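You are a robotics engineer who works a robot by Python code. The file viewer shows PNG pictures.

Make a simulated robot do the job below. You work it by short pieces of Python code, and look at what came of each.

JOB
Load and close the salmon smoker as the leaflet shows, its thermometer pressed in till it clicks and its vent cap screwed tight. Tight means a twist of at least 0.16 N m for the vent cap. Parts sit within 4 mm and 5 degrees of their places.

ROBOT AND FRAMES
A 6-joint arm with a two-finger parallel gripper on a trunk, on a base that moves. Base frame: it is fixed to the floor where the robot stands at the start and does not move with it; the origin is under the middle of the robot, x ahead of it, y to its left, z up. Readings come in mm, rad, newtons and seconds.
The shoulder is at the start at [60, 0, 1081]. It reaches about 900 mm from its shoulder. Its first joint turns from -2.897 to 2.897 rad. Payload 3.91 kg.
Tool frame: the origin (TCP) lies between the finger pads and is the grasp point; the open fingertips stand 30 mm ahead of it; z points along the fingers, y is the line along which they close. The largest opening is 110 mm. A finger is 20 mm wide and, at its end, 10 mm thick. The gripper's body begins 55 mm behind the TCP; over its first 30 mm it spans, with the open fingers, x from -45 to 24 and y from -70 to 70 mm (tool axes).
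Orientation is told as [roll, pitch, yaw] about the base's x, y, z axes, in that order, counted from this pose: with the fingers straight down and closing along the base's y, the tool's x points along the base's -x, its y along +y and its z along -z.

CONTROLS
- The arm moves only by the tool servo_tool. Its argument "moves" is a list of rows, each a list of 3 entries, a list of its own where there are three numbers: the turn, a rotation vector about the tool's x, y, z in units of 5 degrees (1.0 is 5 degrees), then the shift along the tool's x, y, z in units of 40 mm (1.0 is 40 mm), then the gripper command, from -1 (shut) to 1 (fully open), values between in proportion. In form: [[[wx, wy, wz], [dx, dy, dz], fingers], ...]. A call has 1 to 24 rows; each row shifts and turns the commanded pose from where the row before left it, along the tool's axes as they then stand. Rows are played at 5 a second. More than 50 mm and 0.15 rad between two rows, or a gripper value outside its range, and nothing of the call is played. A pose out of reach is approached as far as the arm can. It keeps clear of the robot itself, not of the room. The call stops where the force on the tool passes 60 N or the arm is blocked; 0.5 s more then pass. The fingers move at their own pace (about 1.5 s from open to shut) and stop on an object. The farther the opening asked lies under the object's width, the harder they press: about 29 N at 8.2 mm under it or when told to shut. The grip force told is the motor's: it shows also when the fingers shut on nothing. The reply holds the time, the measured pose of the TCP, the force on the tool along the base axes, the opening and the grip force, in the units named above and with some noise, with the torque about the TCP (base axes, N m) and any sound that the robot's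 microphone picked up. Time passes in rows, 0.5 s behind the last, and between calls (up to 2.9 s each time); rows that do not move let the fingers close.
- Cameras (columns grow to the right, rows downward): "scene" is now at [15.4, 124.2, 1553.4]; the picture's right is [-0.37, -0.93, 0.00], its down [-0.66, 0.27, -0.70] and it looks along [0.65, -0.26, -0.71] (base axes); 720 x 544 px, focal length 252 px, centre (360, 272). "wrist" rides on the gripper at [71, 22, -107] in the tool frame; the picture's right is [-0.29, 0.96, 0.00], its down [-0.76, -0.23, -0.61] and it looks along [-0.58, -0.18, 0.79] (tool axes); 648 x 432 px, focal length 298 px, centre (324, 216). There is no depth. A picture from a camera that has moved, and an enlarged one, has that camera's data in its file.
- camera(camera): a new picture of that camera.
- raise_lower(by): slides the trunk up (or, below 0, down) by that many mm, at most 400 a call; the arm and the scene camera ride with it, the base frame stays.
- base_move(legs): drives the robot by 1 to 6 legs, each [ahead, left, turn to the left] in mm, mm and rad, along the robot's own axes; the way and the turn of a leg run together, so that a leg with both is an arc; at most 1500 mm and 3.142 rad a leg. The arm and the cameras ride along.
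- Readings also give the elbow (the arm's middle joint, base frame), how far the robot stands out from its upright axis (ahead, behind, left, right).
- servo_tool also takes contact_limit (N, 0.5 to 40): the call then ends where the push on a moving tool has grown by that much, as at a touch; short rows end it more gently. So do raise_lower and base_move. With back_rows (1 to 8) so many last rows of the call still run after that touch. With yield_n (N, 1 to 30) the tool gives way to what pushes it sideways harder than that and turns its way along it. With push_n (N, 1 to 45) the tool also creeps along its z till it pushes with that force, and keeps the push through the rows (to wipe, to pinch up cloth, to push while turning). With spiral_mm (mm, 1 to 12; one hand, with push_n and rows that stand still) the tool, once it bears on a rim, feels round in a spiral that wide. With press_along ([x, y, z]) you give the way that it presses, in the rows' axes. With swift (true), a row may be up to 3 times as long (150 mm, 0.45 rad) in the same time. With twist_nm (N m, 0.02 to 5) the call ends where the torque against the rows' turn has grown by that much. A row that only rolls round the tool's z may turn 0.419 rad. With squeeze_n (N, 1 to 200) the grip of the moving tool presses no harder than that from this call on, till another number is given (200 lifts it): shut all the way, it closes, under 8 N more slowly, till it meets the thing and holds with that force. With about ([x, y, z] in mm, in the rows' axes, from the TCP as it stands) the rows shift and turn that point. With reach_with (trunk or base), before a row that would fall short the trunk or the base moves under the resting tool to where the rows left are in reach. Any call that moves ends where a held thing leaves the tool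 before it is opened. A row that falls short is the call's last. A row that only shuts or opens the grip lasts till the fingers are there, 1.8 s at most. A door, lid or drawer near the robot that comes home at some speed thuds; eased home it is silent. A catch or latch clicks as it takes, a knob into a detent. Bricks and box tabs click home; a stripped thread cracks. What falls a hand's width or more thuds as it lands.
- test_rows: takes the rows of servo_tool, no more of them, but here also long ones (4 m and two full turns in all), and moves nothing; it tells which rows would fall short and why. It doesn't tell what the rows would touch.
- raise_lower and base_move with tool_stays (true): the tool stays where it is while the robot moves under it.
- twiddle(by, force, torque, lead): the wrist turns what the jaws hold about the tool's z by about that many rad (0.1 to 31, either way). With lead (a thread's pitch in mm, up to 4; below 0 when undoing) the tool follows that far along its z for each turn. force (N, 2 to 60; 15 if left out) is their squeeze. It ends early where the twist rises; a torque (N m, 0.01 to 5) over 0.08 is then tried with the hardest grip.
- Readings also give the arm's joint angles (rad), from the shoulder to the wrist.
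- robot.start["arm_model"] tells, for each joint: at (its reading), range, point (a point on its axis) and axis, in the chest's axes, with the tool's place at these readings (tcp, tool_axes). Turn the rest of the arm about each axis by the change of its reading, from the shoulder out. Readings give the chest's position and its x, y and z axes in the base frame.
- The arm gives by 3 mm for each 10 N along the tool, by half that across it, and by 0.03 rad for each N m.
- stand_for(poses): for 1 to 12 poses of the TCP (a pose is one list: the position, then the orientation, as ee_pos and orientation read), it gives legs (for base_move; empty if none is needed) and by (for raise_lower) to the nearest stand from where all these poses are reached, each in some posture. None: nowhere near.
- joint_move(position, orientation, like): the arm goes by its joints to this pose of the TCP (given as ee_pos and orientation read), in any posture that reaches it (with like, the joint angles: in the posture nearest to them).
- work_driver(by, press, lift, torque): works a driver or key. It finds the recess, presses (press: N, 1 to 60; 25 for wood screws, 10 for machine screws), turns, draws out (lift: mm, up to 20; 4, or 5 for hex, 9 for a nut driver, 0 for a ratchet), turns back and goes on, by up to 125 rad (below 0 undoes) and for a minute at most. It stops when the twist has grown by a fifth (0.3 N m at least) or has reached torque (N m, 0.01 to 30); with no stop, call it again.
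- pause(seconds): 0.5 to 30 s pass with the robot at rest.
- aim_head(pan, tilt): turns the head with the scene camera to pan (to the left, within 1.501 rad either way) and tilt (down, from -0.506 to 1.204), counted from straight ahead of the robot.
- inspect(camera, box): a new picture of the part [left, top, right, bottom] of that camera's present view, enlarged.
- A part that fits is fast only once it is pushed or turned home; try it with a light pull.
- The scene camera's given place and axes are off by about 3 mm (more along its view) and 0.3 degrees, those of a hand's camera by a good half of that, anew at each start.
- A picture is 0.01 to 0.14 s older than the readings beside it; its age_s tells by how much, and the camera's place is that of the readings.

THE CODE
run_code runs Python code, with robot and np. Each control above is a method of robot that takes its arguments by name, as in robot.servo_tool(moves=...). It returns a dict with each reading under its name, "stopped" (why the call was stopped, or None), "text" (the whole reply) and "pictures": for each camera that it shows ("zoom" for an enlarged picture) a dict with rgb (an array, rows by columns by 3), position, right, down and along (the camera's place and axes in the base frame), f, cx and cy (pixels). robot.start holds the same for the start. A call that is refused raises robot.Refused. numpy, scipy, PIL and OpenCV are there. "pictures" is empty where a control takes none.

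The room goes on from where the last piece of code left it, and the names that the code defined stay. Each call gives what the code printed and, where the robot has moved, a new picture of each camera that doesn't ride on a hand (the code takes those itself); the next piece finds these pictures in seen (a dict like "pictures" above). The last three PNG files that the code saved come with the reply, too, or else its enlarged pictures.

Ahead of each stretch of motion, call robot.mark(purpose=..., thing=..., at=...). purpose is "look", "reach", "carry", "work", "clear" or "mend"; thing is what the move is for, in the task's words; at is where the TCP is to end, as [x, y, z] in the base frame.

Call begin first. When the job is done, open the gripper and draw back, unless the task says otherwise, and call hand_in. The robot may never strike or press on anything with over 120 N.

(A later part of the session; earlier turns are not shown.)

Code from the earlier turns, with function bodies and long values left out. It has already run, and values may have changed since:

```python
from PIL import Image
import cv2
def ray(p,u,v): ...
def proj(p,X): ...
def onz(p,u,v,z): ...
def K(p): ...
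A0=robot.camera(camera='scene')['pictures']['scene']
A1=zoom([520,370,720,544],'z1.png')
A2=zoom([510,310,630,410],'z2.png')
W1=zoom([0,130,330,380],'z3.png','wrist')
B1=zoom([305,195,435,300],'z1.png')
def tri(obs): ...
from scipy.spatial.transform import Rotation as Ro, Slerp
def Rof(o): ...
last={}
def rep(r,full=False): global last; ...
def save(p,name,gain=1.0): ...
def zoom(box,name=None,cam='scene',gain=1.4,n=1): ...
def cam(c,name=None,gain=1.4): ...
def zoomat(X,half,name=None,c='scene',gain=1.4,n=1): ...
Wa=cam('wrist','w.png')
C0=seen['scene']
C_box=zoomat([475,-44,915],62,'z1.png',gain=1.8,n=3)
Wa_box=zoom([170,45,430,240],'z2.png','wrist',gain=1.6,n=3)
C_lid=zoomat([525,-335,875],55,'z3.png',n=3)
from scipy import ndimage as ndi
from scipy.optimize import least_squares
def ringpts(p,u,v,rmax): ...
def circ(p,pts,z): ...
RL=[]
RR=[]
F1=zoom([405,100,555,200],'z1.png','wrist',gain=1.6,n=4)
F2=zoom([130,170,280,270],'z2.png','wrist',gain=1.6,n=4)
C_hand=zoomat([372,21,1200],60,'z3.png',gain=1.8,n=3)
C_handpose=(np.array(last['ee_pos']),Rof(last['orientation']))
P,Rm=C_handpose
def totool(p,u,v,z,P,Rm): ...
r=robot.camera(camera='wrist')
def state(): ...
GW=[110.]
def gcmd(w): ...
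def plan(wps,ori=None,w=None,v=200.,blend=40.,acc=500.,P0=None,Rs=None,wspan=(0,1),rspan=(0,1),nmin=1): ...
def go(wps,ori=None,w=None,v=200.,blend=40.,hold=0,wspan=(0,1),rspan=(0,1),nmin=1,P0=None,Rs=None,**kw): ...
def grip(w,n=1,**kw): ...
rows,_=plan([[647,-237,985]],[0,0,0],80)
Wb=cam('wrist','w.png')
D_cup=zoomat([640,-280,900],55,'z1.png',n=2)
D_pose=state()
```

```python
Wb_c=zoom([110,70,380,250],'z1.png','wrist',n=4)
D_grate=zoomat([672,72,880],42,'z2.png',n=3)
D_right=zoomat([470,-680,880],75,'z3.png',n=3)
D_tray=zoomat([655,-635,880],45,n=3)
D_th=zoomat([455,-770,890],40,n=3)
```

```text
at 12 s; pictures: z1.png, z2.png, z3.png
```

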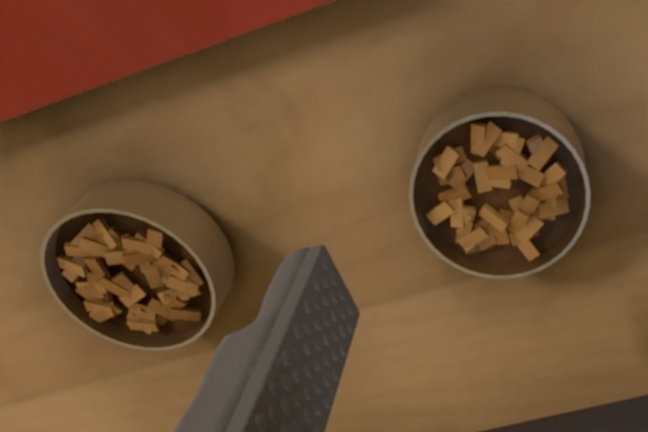

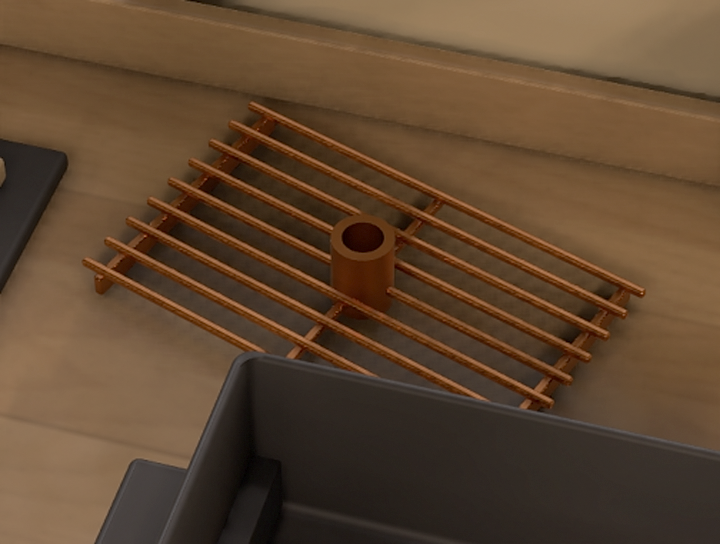

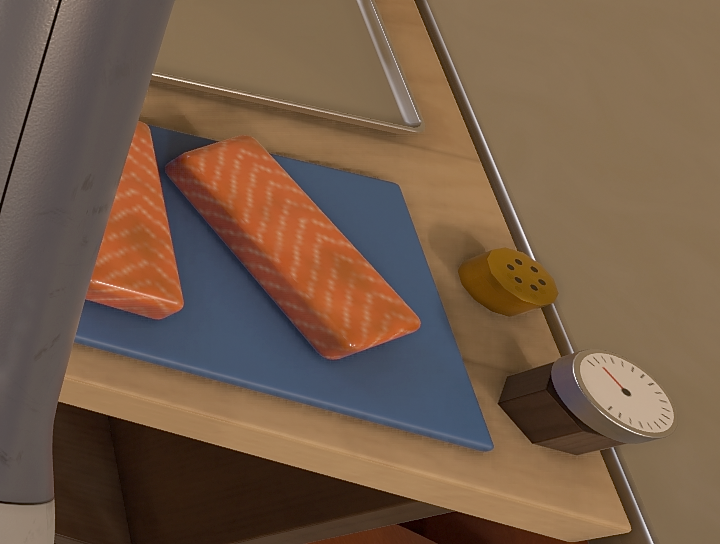

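```python
def isw(p): return p['rgb'].shape[1]==648
CAL=np.zeros(12)
def cor(p,c=None):
    c=CAL if c is None else c
    k=c[6:] if isw(p) else c[:6]
    Rg=np.array([p['right'],p['down'],p['along']]).T
    Rt=Rg@Ro.from_rotvec(k[:3]*1e-3).as_matrix()
    return dict(p,position=p['position']+Rg@k[3:],right=Rt[:,0],down=Rt[:,1],along=Rt[:,2])
def ridge(p,pts,w=5,sgn=1):
    e=cv2.fitEllipse(np.float32(pts));(cx,cy),(a,b),t=e;t=np.radians(t)
    g=ndi.gaussian_filter(p['rgb'].astype(float).mean(2),.8);out=[]
    for ph in np.linspace(0,2*np.pi,72,endpoint=False):
        d=np.array([[np.cos(t),-np.sin(t)],[np.sin(t),np.cos(t)]])@[a/2*np.cos(ph),b/2*np.sin(ph)];n=d/np.linalg.norm(d)
        s=np.arange(-w,w,.25);q=np.array([cx,cy])+d+s[:,None]*n
        pr=ndi.map_coordinates(g,[q[:,1]-.5,q[:,0]-.5],order=1);i=(sgn*pr).argmax()
        if 0<i<len(s)-1: out.append(q[i])
    return np.array(out)
def cobs(p,pts,z):
    c=circ(p,pts,z);print('  circ',c);return (p,*proj(p,[c[0],c[1],z]))
OBS={}
OBS['ringL']=RL;OBS['ringR']=RR
OBS['cupA']=[cobs(Wb_c,ridge(Wb_c,[(411,195),(500,114),(589,195),(500,277),(437,139),(564,253)]),890),
 cobs(D_cup,ridge(D_cup,[(230,230),(278,197),(337,243),(290,277),(250,263),(318,210)],3),890),
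 cobs(F2,[(417,378),(430,355),(465,346),(505,356),(527,378),(533,394),(428,404)],890)]
OBS['cupB']=[cobs(Wb_c,ridge(Wb_c,[(43,260),(100,210),(214,298),(155,348),(75,315),(178,240)]),890),
 cobs(D_cup,[(480,290),(490,269),(522,261),(560,272),(582,293),(545,345),(510,333),(488,312)],890),(W1,148,300)]
OBS['lidFL']=[(C_lid,105,81),(D_cup,196,330),(Wb,341,36)]
OBS['lidFR']=[(Wb,24,150),(F2,5,373),(B1,139,264),(W1,71,281)]
OBS['lidNR']=[(C_lid,674,529),(B1,305,354),(Wa,66,188)]
OBS['boxNL']=[(C_box,71,307),(Wa_box,503,59),(A1,173,195)]
OBS['boxNR']=[(C_box,581,437),(Wa_box,73,203),(W1,60,143)]
OBS['boxFL']=[(C_box,173,66),(Wa_box,551,326),(A1,251,34)]
OBS['boxFR']=[(C_box,622,162),(Wa_box,204,412),(W1,192,260)]
OBS['gFR']=[(D_grate,645,293),(Wb,608,108),(C_hand,662,307)]
OBS['gNL']=[(D_grate,84,262),(A2,130,184),(W1,543,205)]
OBS['gtop']=[(D_grate,363,237),(A2,409,283),(C_hand,465,268)]
OBS['vent']=[(C_lid,564,310),(B1,179,321)]
OBS['th']=[(D_right,626,392),(B1,537,137)]
OBS['cap']=[(D_right,526,275),(B1,466,133)]
OBS['knob']=[(F2,85,220),(C_lid,388,251),(D_cup,480,499)]
HAND=[]
P,Rm=C_handpose
for p,u,v,x,y in [(F1,111,85,1,55),(F1,125,247,-1,55),(F2,388,38,1,-55),(F2,459,160,-1,-55),(C_hand,201,335,1,55),(C_hand,223,296,-1,55),(C_hand,518,409,1,-55)]:
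    HAND.append((p,u,v,P,Rm,x,y))
P,Rm=D_pose
for p,u,v,x,y in [(D_cup,206,179,1,40.1),(D_cup,380,217,1,-40.1),(Wb_c,324,245,1,-40.1),(Wb_c,359,312,-1,-40.1)]:
    HAND.append((p,u,v,P,Rm,x,y))
PT={}
def BA(verbose=True):
    global CAL
    names=list(OBS);X0=np.array([tri(OBS[n])[0] for n in names])
    def sig(p,X): return np.hypot(1.0,p['f']*np.hypot(.0008,.35/np.linalg.norm(X-p['position'])))
    def f(x,show=False):
        c=x[:12];h=x[12:15];X=x[15:].reshape(-1,3)
        res=[c/np.array([5,5,5,3,3,5,3,3,3,1.7,1.7,2.5]),h/np.array([.5,.5,.5])]
        cache={}
        def C(p):
            if id(p) not in cache: cache[id(p)]=cor(p,c)
            return cache[id(p)]
        for n,Xi in zip(names,X):
            rr=[(proj(C(p),Xi)-[u,v])/sig(p,Xi) for p,u,v in OBS[n]];res+=rr
            if show:print(n,Xi,np.linalg.norm(rr,axis=1))
        hr=[]
        for p,u,v,P,Rm,sx,y in HAND:
            Xi=P+Rm@[sx*(9.7+h[0]),y+np.sign(y)*h[1],30+h[2]];hr.append((proj(C(p),Xi)-[u,v])/sig(p,Xi))
        if show:print('hand',np.linalg.norm(hr,axis=1),h,c)
        return np.concatenate(res+hr)
    s=least_squares(f,np.r_[CAL,0,0,0,X0.ravel()],loss='soft_l1',f_scale=2)
    CAL=s.x[:12];f(s.x,verbose)
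    PT.update(zip(names,s.x[15:].reshape(-1,3)))
BA()
def oz(p,u,v,z): return onz(cor(p),u,v,z)
def tr(obs): return tri([(cor(p),u,v) for p,u,v in obs])
```

```text
circ [ 658.7 -243.9   24.9]
  circ [ 662.8 -244.1   26.6]
  circ [ 651.5 -237.3   25.5]
  circ [ 652.  -360.4   24.9]
  circ [ 656.3 -367.3   26.5]
ringL [467.6   9.6 873.4] [0.2 0.3 0.1]
ringR [469.2 -94.3 873.5] [0.  0.2 0.1]
cupA [ 663.7 -245.1  880.8] [0.9 0.9 0.5]
cupB [ 658.2 -370.8  878.4] [0.4 0.5 1.1]
lidFL [ 599.2 -210.4  868.9] [0.4 0.2 0.5]
lidFR [ 602.5 -462.5  867.5] [0.9 2.1 0.5 5.5]
lidNR [ 434.  -463.7  867.2] [1.  0.9 0.9]
boxNL [386.2  78.  950.1] [0.8 0.4 0.8]
boxNR [ 391.6 -165.5  944.8] [0.7 0.7 0.7]
boxFL [549.2  80.2 945.7] [0.8 0.8 1.3]
boxFR [ 551.7 -162.   946.9] [1.5 0.4 1.8]
gFR [692.9 -47.3 872.4] [0.7 1.3 1. ]
gNL [645.1 187.4 869.8] [0.8 0.6 1.3]
gtop [670.   70.3 894.7] [0.2 0.1 0.1]
vent [ 515.2 -415.4  888.6] [0.2 0.2]
th [ 422.1 -770.   899. ] [0.  0.1]
cap [ 492.3 -770.1  873. ] [0.  0.1]
knob [ 515.8 -336.4  901.4] [1.  1.  0.2]
hand [1.  0.8 1.2 1.4 0.4 0.6 1.8 1.2 0.1 2.8 2.1] [0.1 0.3 0.2] [-7.7  0.8  3.4 -0.5 -1.6  3.3 -2.  -1.1 -4.   1.4  0.8 -2.6]
at 12 s; pictures: none, as the robot has not moved
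```

```python
pa=ridge(Wb_c,[(411,195),(500,114),(589,195),(500,277),(437,139),(564,253)]);pb=ridge(D_cup,[(230,230),(278,197),(337,243),(290,277),(250,263),(318,210)],3)
for z in(876,879,881,884): print(z,circ(cor(Wb_c),pa,z),circ(cor(D_cup),pb,z))
for p,L,Rr,rm in [(C_box,(255,293),(443,339),72),(Wa_box,(406,190),(263,234),62),(A1,(264,221),(440,357),85)]:
    for c in (L,Rr):
        i,o=ringpts(p,*c,rm);print(circ(cor(p),i,872),circ(cor(p),o,872))
def draw(p,curves,name,gain=1.4,sc=1):
    im=np.clip(255*(p['rgb']/255.)**(1/gain),0,255).astype(np.uint8).copy()
    if sc!=1: im=cv2.resize(im,None,fx=sc,fy=sc,interpolation=cv2.INTER_CUBIC)
    cols=[(0,255,0),(0,255,255),(255,0,255),(255,255,0),(80,80,255)]
    for k,cv_ in enumerate(curves):
        uv=proj(cor(p),np.array(cv_,float))*sc-.5
        cv2.polylines(im,[np.int32(uv*16)],True,cols[k%5],1,cv2.LINE_AA,4)
    Image.fromarray(im).save(name)
def C3(c,r,z): 
    a=np.linspace(0,2*np.pi,60);return np.c_[c[0]+r*np.cos(a),c[1]+r*np.sin(a),z+0*a]
Dc=zoomat([663,-245,870],22,n=3)
draw(Dc,[C3(PT['cupA'],27,880.8),C3(PT['cupA'],26.5,855)],'z1.png')
draw(Wb_c,[C3(PT['cupA'],27,880.8),C3(PT['cupA'],26.5,855),C3(PT['cupB'],27,878.4),C3(PT['cupB'],26.5,855)],'z2.png',sc=2)
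```

```text
876 [ 666.1 -245.6   27.2] [ 667.5 -246.8   26.8]
879 [ 664.7 -245.1   26.8] [ 664.7 -246.1   26.7]
881 [ 663.8 -244.8   26.5] [ 662.9 -245.7   26.6]
884 [ 662.4 -244.3   26.1] [ 660.1 -245.1   26.5]
[468.6   9.7  27.8] [468.6   9.7  33. ]
[470.1 -94.3  27.8] [470.1 -94.3  33. ]
[467.8   9.4  27.5] [468.    9.4  33.4]
[469.8 -94.7  27.5] [469.9 -94.6  33.4]
[468.6   9.1  27.9] [468.6   9.2  33. ]
[470.2 -95.1  27.9] [470.2 -95.   33. ]
at 12 s; pictures: z1.png, z2.png
```

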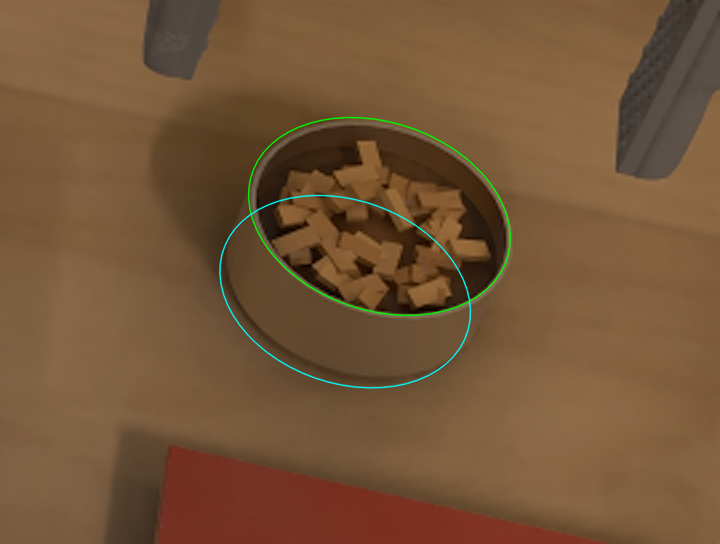

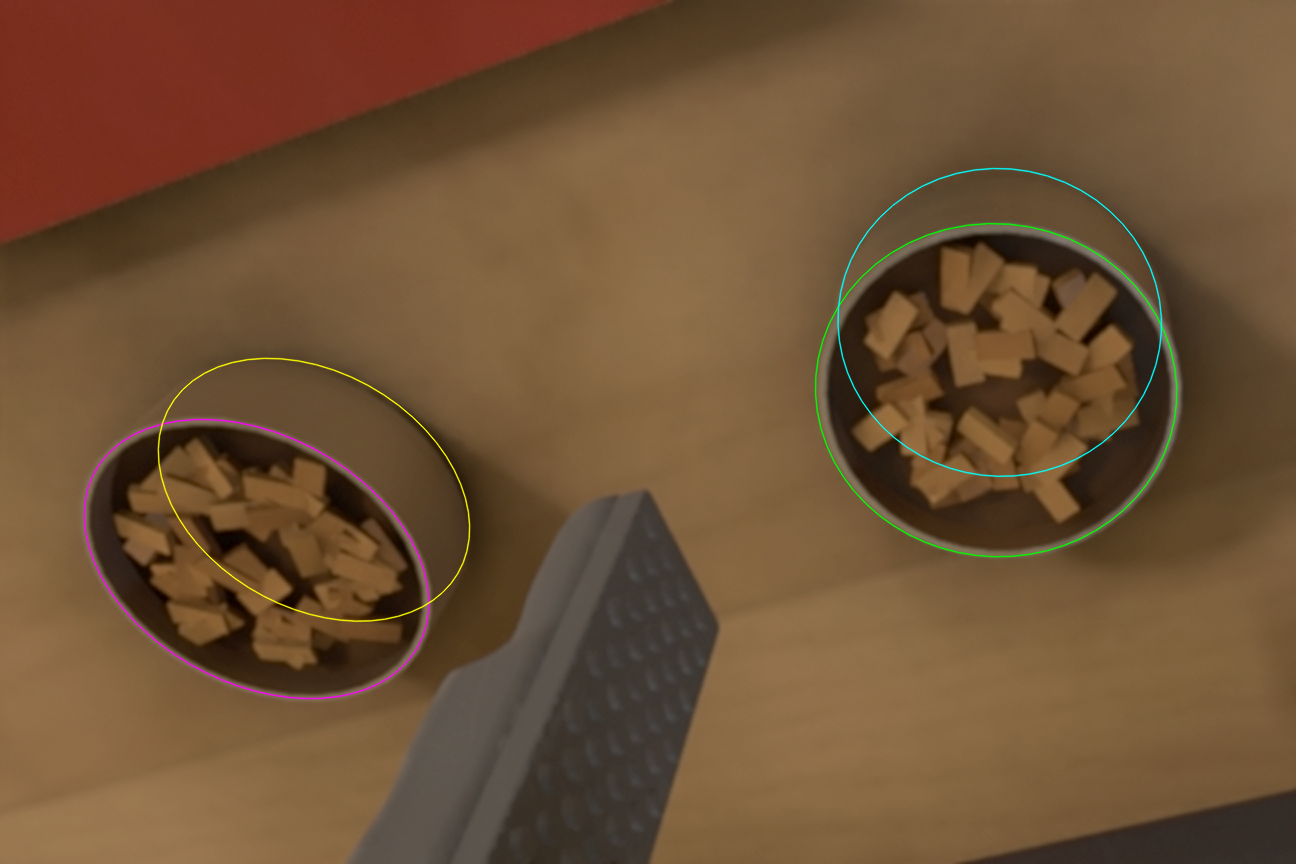

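```python
Dr=zoomat([469,-42,870],36,n=3)
draw(Dr,[C3([470,-94.5],33.2,872),C3([470,-94.5],33.2,862)],'z2.png',gain=2.2)
robot.mark(purpose='reach',thing='wood chip cup',at=[664.3,-245.3,898])
go([[664.3,-245.3,935],[664.3,-245.3,898.5]],[0,0,0],v=120,blend=20)
grip(0,squeeze_n=15)
Wc=cam('wrist','w.png')
E=zoomat([663,-245,890],30,'z1.png',n=2)
```

```text
time: 13.2 | ee_pos: [663.8, -245.9, 898.7] | orientation: [0.005, -0.003, 0.002] | force: [0.2, -0.4, 0.0] | torque: [0.03, 0.03, 0.0] | grip_width: 80.2 | grip_force: 0.1 | STOP: None
time: 14.8 | ee_pos: [663.9, -245.9, 899.1] | orientation: [0.012, 0.001, 0.001] | force: [-0.2, -0.3, 0.9] | mean force: [-0.1, 0.32, -0.28] | torque: [-0.03, 0.0, -0.01] | grip_width: 52.4 | grip_force: 13.9 | STOP: None
at 15 s; pictures: scene, z2.png, w.png, z1.png
```

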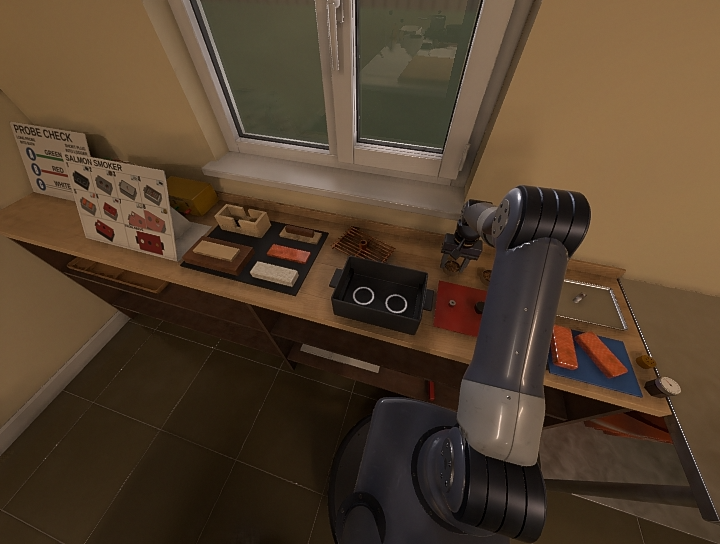

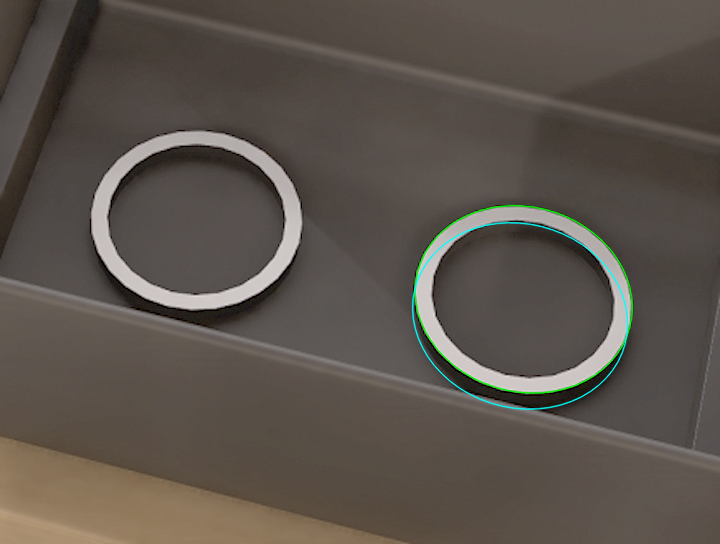

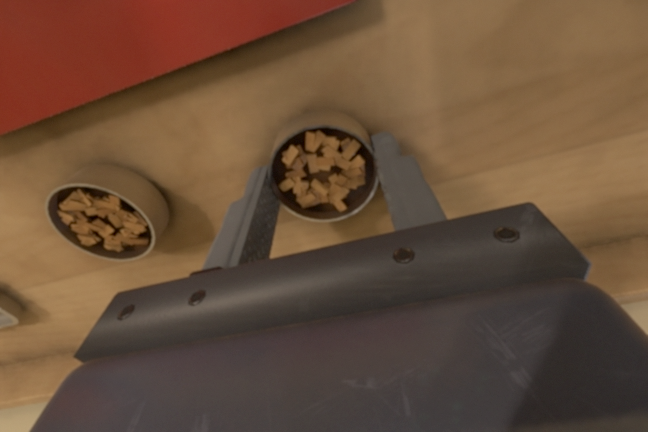

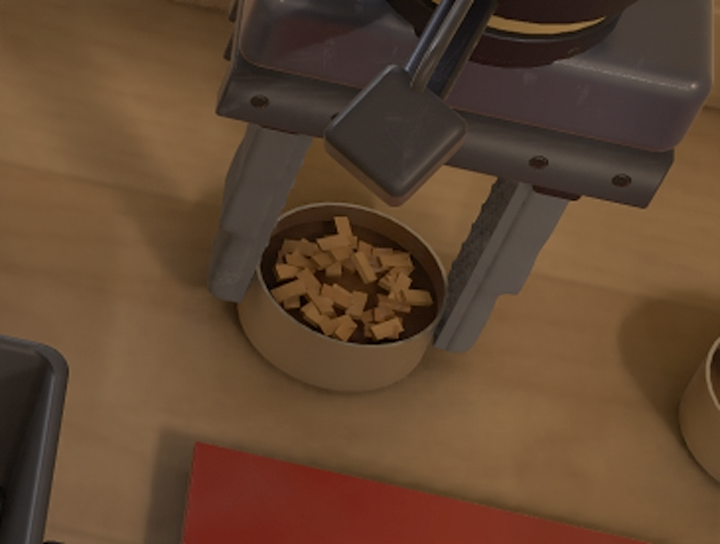

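```python
Wc_c=zoom([30,90,400,290],None,'wrist',n=3)
def to(p,q,pts): return np.array([proj(q,p['position']+ray(p,u,v)*200) for u,v in pts])
pA=ridge(Wc_c,to(Wc,Wc_c,[(271,172),(325,126),(378,172),(325,221),(288,139),(362,207)]),6)
pB=ridge(Wc_c,to(Wc,Wc_c,[(47,208),(78,185),(154,235),(120,260),(70,241),(128,205)]),6)
for z in(877,879,881):print(z,circ(cor(Wc_c),pA,z),circ(cor(Wc_c),pB,z))
OBS['cupB']=OBS['cupB'][:2]+[cobs(Wc_c,pB,879)]
E_fil=zoomat([475,-605,880],55,n=3);E_tray=zoomat([655,-635,870],45,n=3)
robot.mark(purpose='carry',thing='wood chip cup',at=[468.3,9.5,905])
go([[664,-246,1020],[468.3,9.5,1020],[468.3,9.5,925]],[0,0,0],blend=60)
Wd=cam('wrist','w.png',1.8)
E=zoomat([468,9,890],40,'z1.png',n=2,gain=1.8)
```

```text
877 [ 664.3 -245.    27.7] [ 658.3 -372.8   27.3]
879 [ 663.2 -244.7   27.2] [ 657.3 -370.5   26.9]
881 [ 662.1 -244.3   26.8] [ 656.3 -368.3   26.5]
  circ [ 655.7 -368.1   26.2]
time: 18.4 | ee_pos: [468.1, 9.5, 923.7] | orientation: [-0.001, -0.004, 0.002] | force: [-0.8, -0.2, -0.8] | torque: [-0.02, -0.02, 0.03] | grip_width: 52.4 | grip_force: 13.2 | STOP: None
at 18 s; pictures: scene, w.png, z1.png
```

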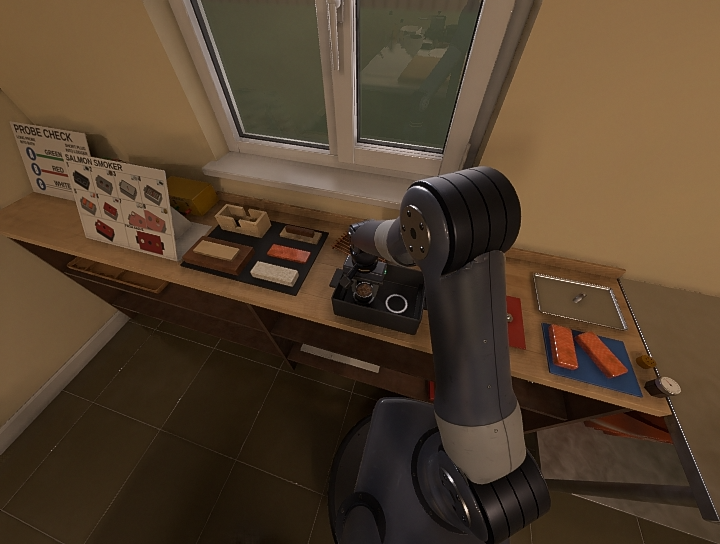

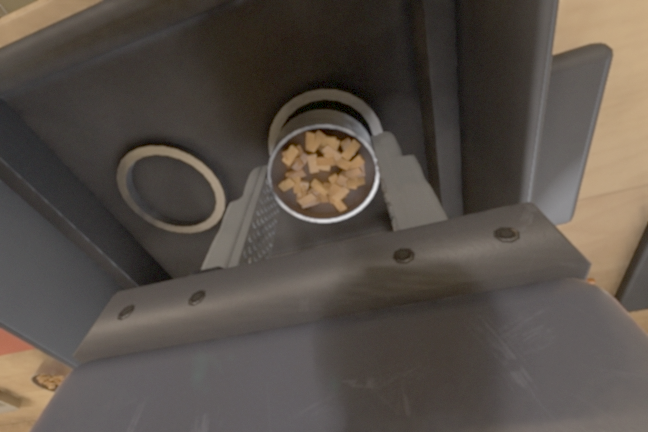

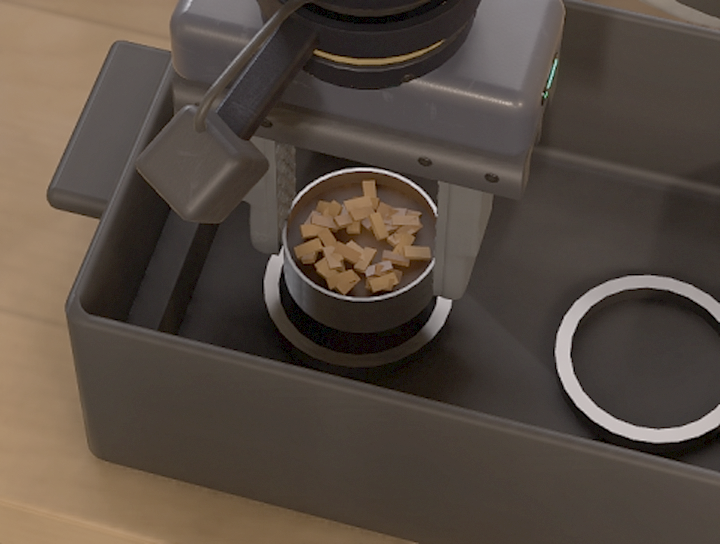

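```python
Wd_c=zoom([90,70,400,270],None,'wrist',n=3)
pA=ridge(Wd_c,to(Wd,Wd_c,[(271,172),(325,126),(378,172),(325,221),(288,139),(362,207)]),6)
pE=ridge(E,[(284,228),(360,169),(365,299),(310,280),(420,275),(420,192)],4)
o=[cobs(Wd_c,pA,904),cobs(E,pE,904)]
OBS['cupA2']=o
c=to(Wd,Wd_c,[(171,189)])[0]
i,oo=ringpts(Wd_c,*c,135)
OBS['ringR']=RR+[cobs(Wd_c,(i+oo)/2,872)]
BA()
print(circ(cor(Wd_c),i,PT['ringR'][2]),circ(cor(Wd_c),oo,PT['ringR'][2]),circ(cor(Wd_c),pA,PT['cupA2'][2]),circ(cor(E),pE,PT['cupA2'][2]))
draw(Wd_c,[C3(PT['ringL'],33,PT['ringL'][2]),C3(PT['ringL'],28,PT['ringL'][2]),C3(PT['ringR'],33,PT['ringR'][2])],'z1.png',gain=1.8,sc=2)
G_tray=zoomat([655,-635,870],58,'z2.png',n=3);G_fil=zoomat([475,-605,880],58,'z3.png',n=3)
```

```text
circ [468.2   7.8  26.3]
  circ [474.2  10.2  26.7]
  circ [469.4 -92.7  29.8]
ringL [468.    9.8 872.7] [0.3 0.4 0.2]
ringR [470.8 -94.6 871.4] [0.5 0.7 0.5 0.6]
cupA [ 663.8 -245.1  880.6] [0.7 0.7 0.4]
cupB [ 657.1 -369.7  879.9] [0.9 0.1 0.8]
lidFL [ 599.2 -210.3  868.9] [0.3 0.2 0.4]
lidFR [ 602.4 -462.3  867.4] [0.8 1.8 0.5 5.8]
lidNR [ 434.1 -463.3  867.3] [1.  0.8 1.1]
boxNL [386.4  78.2 949.7] [0.9 0.5 0.7]
boxNR [ 391.7 -165.4  944.6] [0.8 0.7 0.8]
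boxFL [549.9  80.4 945. ] [0.7 0.8 1.3]
boxFR [ 551.8 -161.9  946.8] [1.6 0.5 1.9]
gFR [692.9 -47.2 872.5] [0.6 1.2 0.9]
gNL [645.5 187.7 869.4] [0.7 0.5 1.3]
gtop [670.6  70.6 894. ] [0.2 0.1 0.1]
vent [ 514.4 -414.5  889.9] [0.2 0.2]
th [ 420.9 -767.   901.3] [0.1 0.1]
cap [ 490.9 -767.2  875.4] [0.1 0.1]
knob [ 515.8 -336.1  901.4] [0.8 0.9 0.1]
cupA2 [468.7   8.7 905.2] [0.  0.1]
hand [0.9 0.9 1.3 1.5 0.3 0.7 1.8 1.4 0.4 2.7 2. ] [0.1 0.4 0.2] [-7.4  0.5  3.3 -0.3 -1.4  3.6 -2.1 -0.4 -3.2  1.2  0.8 -2.8]
[471.  -94.6  28. ] [471.1 -94.4  33.2] [468.7   8.7  26.7] [468.6   8.7  26.4]
at 18 s; pictures: z1.png, z2.png, z3.png
```

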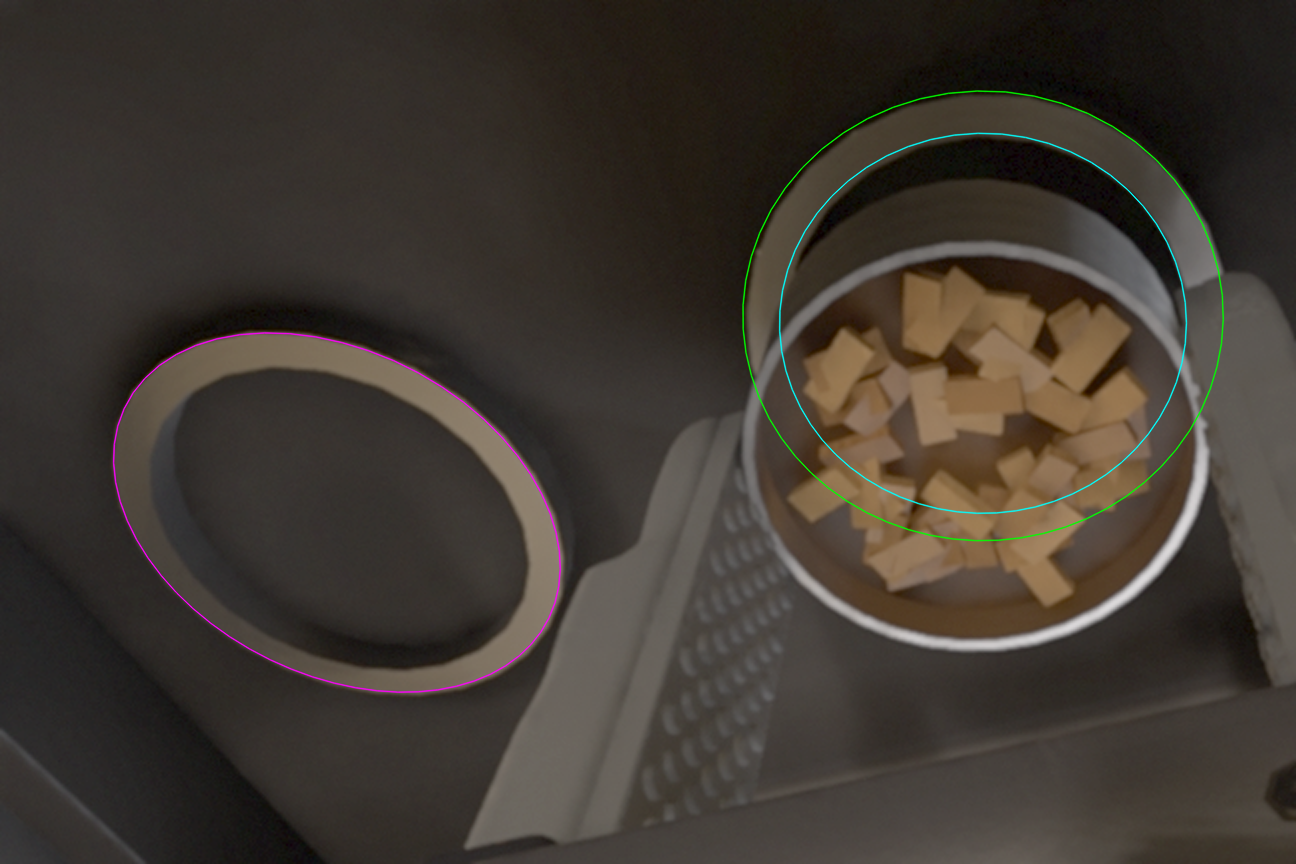

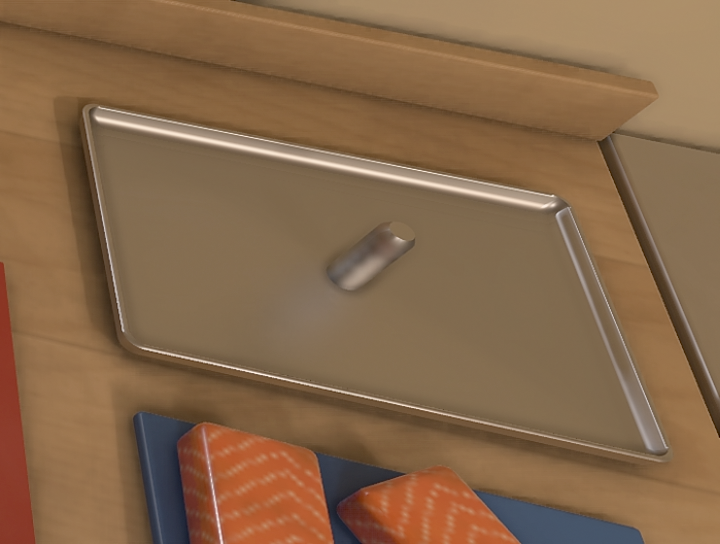

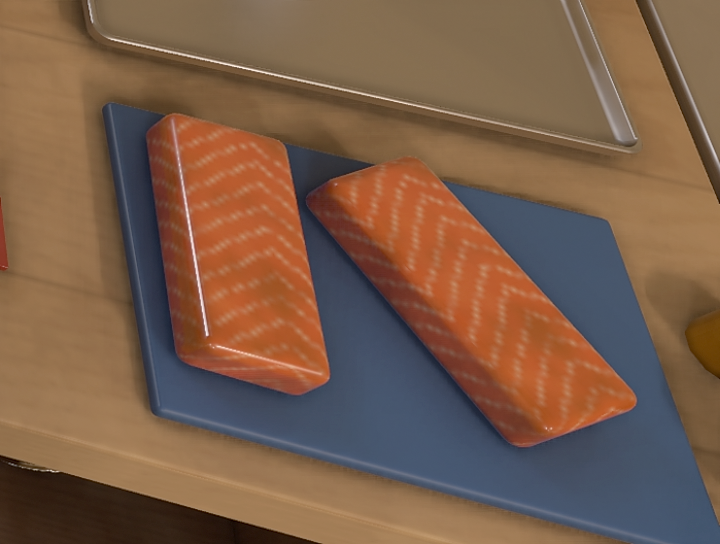

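```python
go([[468.1,10.4,916],[468.1,10.4,902]],None,v=20,blend=3,contact_limit=4)
We=cam('wrist','w.png',1.8)
E=zoomat([468,9,890],40,'z1.png',n=2,gain=1.8)
```

```text
time: 20.3 | ee_pos: [467.8, 11.4, 904.3] | orientation: [-0.003, -0.004, 0.002] | force: [-0.1, 0.0, 0.2] | torque: [0.01, 0.01, -0.01] | grip_width: 52.4 | grip_force: 13.3 | stopped in row 6: the force on the tool changed by as much as was asked; the commanded pose now lies on the row's line, as far along as the tool got | STOP: stopped in row 6: the force on the tool changed by as much as was asked; the commanded pose now lies on the row's line, as far along as the tool got
at 20 s; pictures: scene, w.png, z1.png
```

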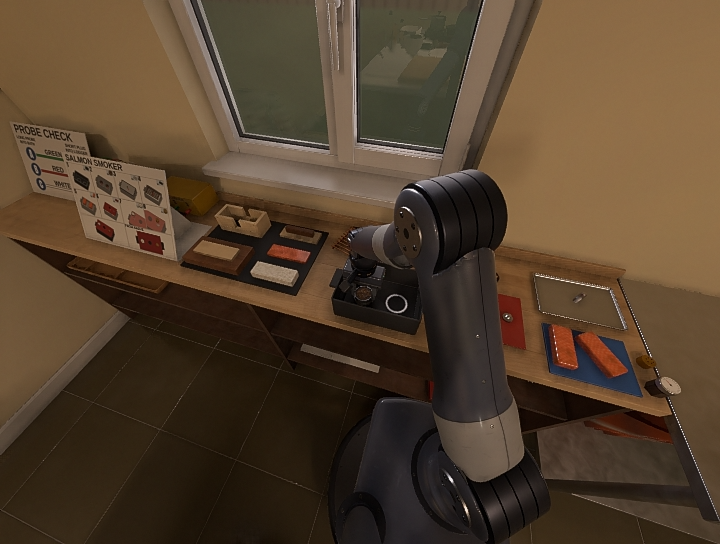

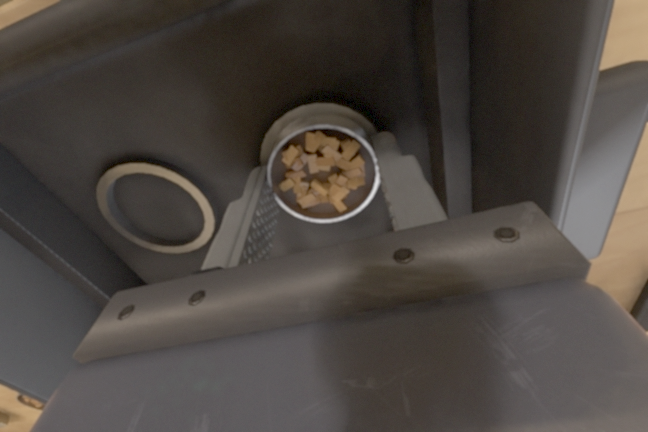

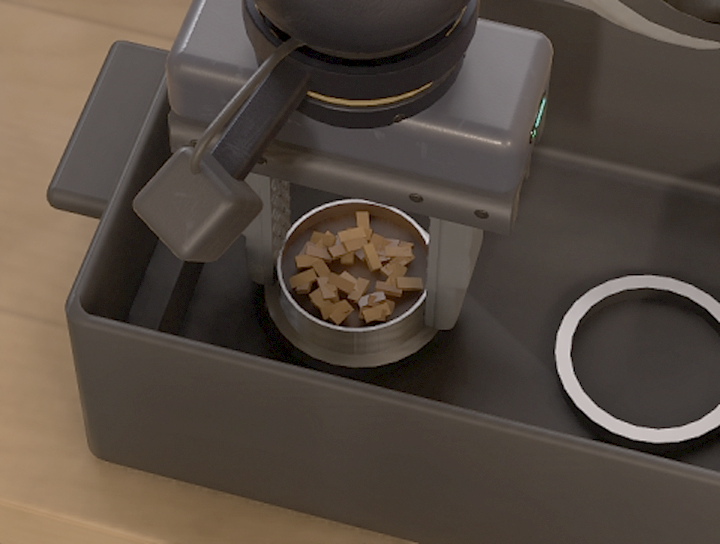

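```python
robot.mark(purpose='clear',thing='wood chip cup',at=[468,11,1000])
grip(64)
robot.mark(purpose='reach',thing='second wood chip cup',at=[657,-369.5,899])
go([[468,11,1015],[657,-369.5,1000],[657,-369.5,925]],[0,0,0],76,blend=[45,70],wspan=(.25,1))
Wf=cam('wrist','w.png')
Wf_c=zoom([230,80,430,213],None,'wrist',n=2)
g=proj(cor(Wf_c),C3(PT['cupB'],26.6,880))
pB=ridge(Wf_c,g,10);print(circ(cor(Wf_c),pB,880.3))
```

```text
time: 20.9 | ee_pos: [467.7, 11.0, 904.6] | orientation: [-0.003, -0.002, 0.002] | force: [0.5, 0.5, -0.6] | mean force: [0.19, -0.38, 0.28] | torque: [0.04, 0.01, 0.01] | grip_width: 63.8 | grip_force: 0.1 | STOP: None
time: 24.7 | ee_pos: [657.5, -370.5, 923.1] | orientation: [0.002, 0.003, 0.004] | force: [-0.3, -0.5, -0.4] | torque: [0.04, 0.02, -0.01] | grip_width: 75.5 | grip_force: 0.0 | STOP: None
[ 656.2 -369.8   26.8]
at 25 s; pictures: scene, w.png
```

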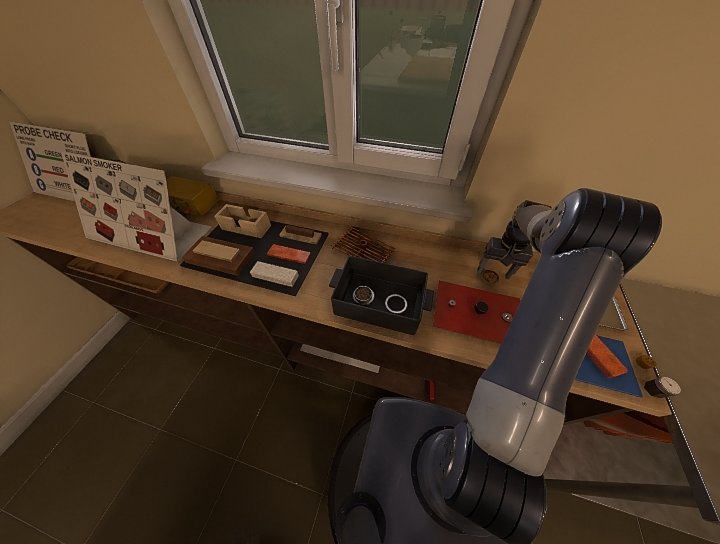

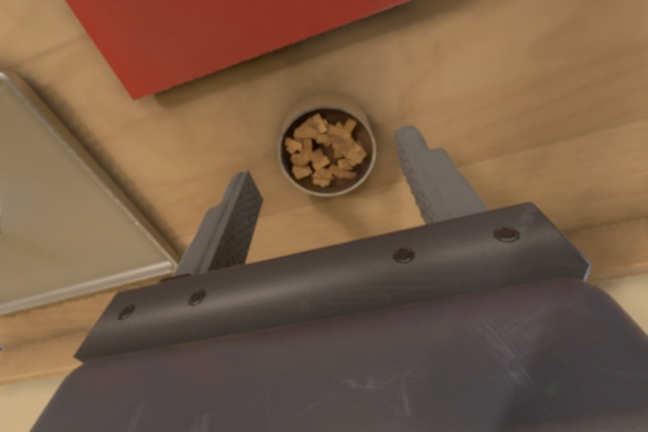

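```python
OBS['lidFR']=OBS['lidFR'][:3]+[(Wf,134,99)]
H_box=zoomat([475,-44,915],62,None,n=3)
go([[656.6,-370,899]],None,v=100)
grip(0,squeeze_n=15)
robot.mark(purpose='carry',thing='second wood chip cup',at=[470,-94,904.5])
go([[657,-370,1020],[470.2,-94.3,1020],[470.2,-94.3,925]],[0,0,0],blend=55)
Wg=cam('wrist','w.png',1.8)
E=zoomat([470,-94,890],40,'z1.png',n=2,gain=1.8)
Wg_c=zoom([230,80,430,240],None,'wrist',n=2)
P,Rm=state();g=proj(cor(Wg_c),C3(P,26.6,P[2]-18.6))
pB=ridge(Wg_c,g,10);print(circ(cor(Wg_c),pB,P[2]-18.6))
draw(Wg_c,[C3([470.4,-94.5],33,872.2),C3([470.4,-94.5],28,872.2)],'z2.png',gain=1.8)
```

```text
time: 25.6 | ee_pos: [657.0, -371.6, 900.5] | orientation: [0.002, 0.001, 0.004] | force: [-0.1, -0.3, 0.3] | torque: [0.01, 0.01, 0.01] | grip_width: 75.5 | grip_force: 0.1 | STOP: None
time: 27.2 | ee_pos: [657.0, -371.2, 900.9] | orientation: [0.0, 0.008, 0.004] | force: [0.0, 0.6, 0.5] | mean force: [-0.03, 0.14, 0.26] | torque: [-0.02, -0.02, 0.01] | grip_width: 52.9 | grip_force: 12.8 | STOP: None
time: 30.7 | ee_pos: [469.9, -94.3, 923.5] | orientation: [0.001, -0.006, 0.0] | force: [-0.6, 0.6, -1.2] | torque: [0.01, -0.02, 0.02] | grip_width: 52.9 | grip_force: 12.4 | STOP: None
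[469.8 -93.3  26.4]
at 31 s; pictures: scene, w.png, z1.png, z2.png
```

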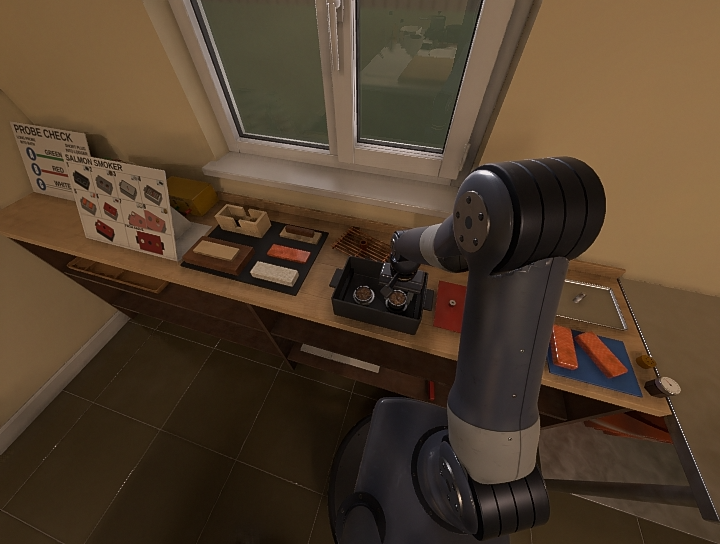

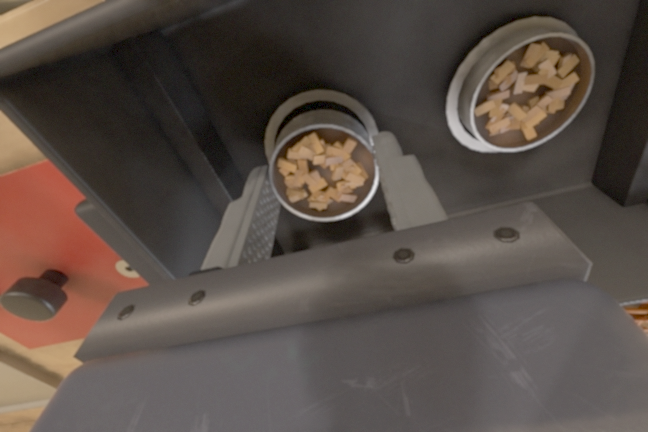

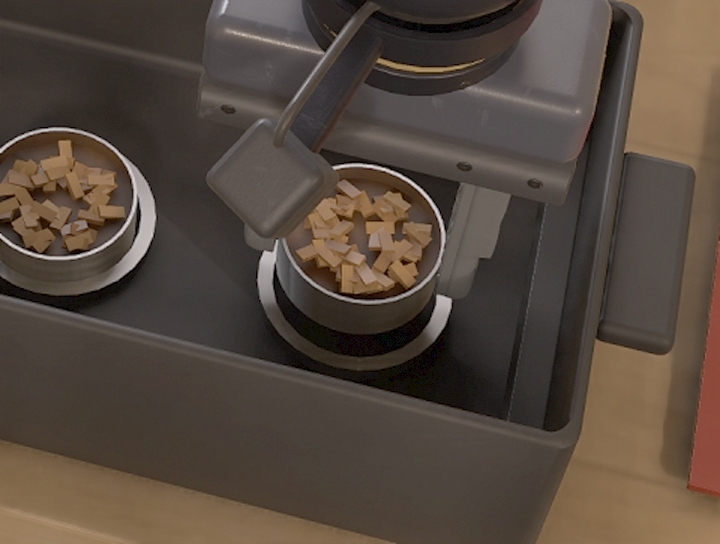

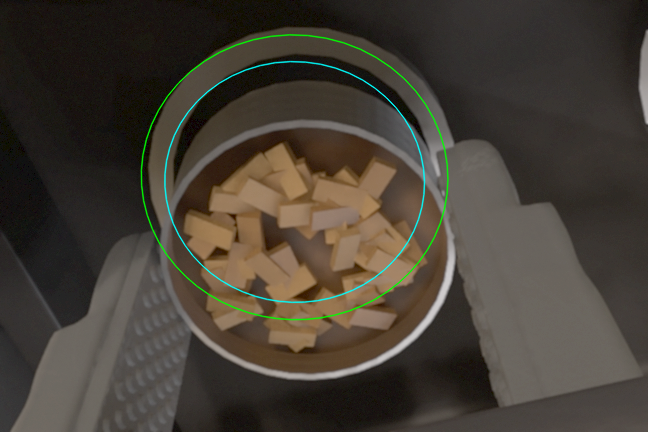

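```python
pE=ridge(E,proj(cor(E),C3(P,26.6,P[2]-20.4)),6)
print(circ(cor(E),pE,P[2]-20.4),circ(cor(Wg_c),pB,P[2]-20.4))
for i in range(3):
    p=cam('wrist');print(p['position'],p['along']*1000,p['right']*1000)
print(P+Rm@[71.1,20.1,-106.5])
draw(E,[C3([470.4,-94.5],33,872.2),C3([470.4,-94.5],28,872.2)],'z2.png',gain=1.8)
for p,PR in [(Wa,C_handpose),(Wb,D_pose),(Wg,(P,Rm))]:
    print(PR[1].T@(p['position']-PR[0]),1000*PR[1].T@p['along'])
```

```text
[471.3 -93.3  26.5] [470.8 -93.6  26.8]
[ 398.   -71.2 1030.4] [ 585.3 -173.7 -792. ] [285.7 958.3   1. ]
[ 398.   -71.2 1030.4] [ 585.3 -173.7 -792. ] [285.7 958.3   1. ]
[ 398.   -71.2 1030.4] [ 585.3 -173.7 -792. ] [285.7 958.3   1. ]
[ 398.2  -74.3 1029.6]
[  71.1   20.1 -106.5] [-580.  -175.3  795.5]
[  71.5   21.5 -106.9] [-583.5 -172.8  793.5]
[  71.3   23.2 -107.3] [-580.5 -174.5  795.3]
at 31 s; pictures: z2.png
```

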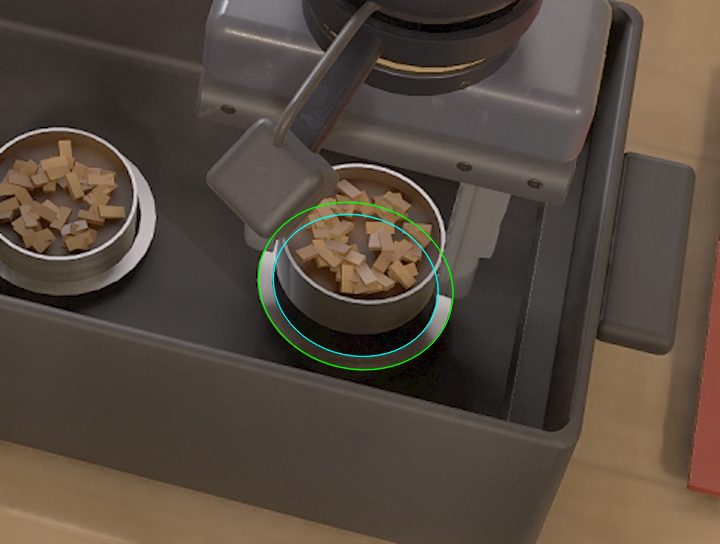

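```python
go([[469.1,-94.3,917],[469.1,-94.3,903.5]],None,v=20,blend=3,contact_limit=4)
We=cam('wrist','w.png',1.8)
E=zoomat([470,-94,890],40,'z1.png',n=2,gain=1.8)
```

```text
time: 32.2 | ee_pos: [468.5, -93.8, 911.0] | orientation: [0.0, -0.008, 0.002] | force: [1.4, -1.6, -0.6] | torque: [-0.04, -0.03, -0.01] | grip_width: 52.9 | grip_force: 13.1 | stopped in row 5: the force on the tool changed by as much as was asked; the commanded pose now lies on the row's line, as far along as the tool got | STOP: stopped in row 5: the force on the tool changed by as much as was asked; the commanded pose now lies on the row's line, as far along as the tool got
at 32 s; pictures: scene, w.png, z1.png
```

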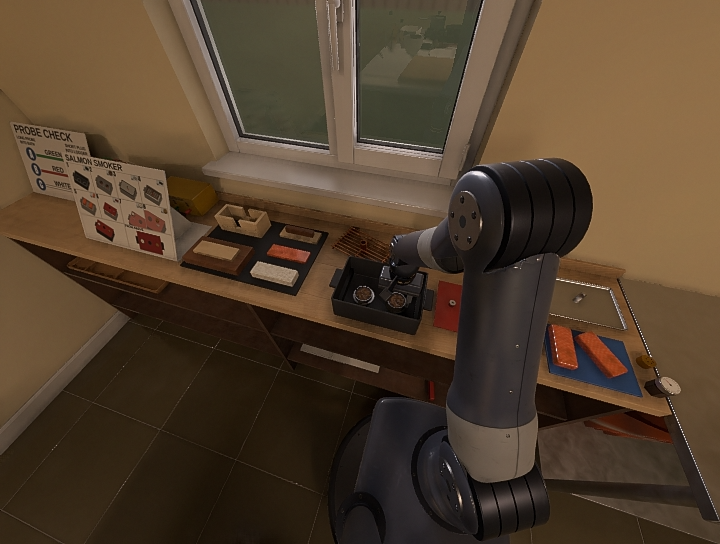

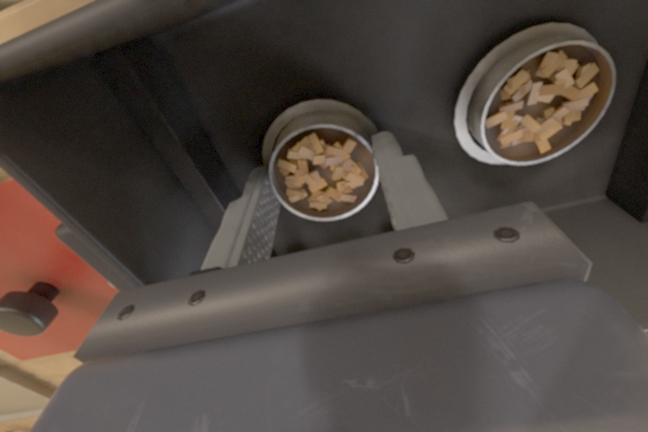

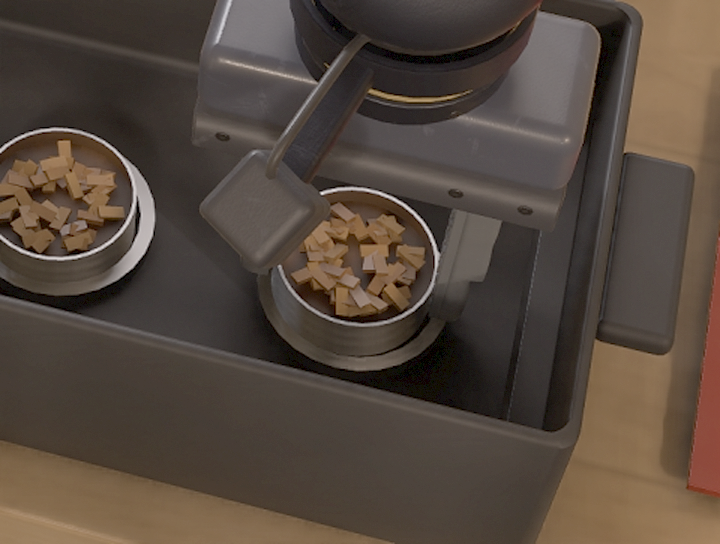

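```python
go([[469.5,-94.8,910],[469.5,-94.8,903.5]],None,v=15,blend=1,contact_limit=5)
E=zoomat([470,-94,890],40,'z1.png',n=2,gain=1.8)
```

```text
time: 33.5 | ee_pos: [468.7, -94.4, 907.2] | orientation: [-0.001, -0.004, 0.003] | force: [0.7, 0.7, -0.7] | torque: [-0.01, -0.02, 0.0] | grip_width: 52.9 | grip_force: 13.0 | stopped in row 3: the force on the tool changed by as much as was asked; the commanded pose now lies on the row's line, as far along as the tool got | STOP: stopped in row 3: the force on the tool changed by as much as was asked; the commanded pose now lies on the row's line, as far along as the tool got
at 34 s; pictures: scene, z1.png
```

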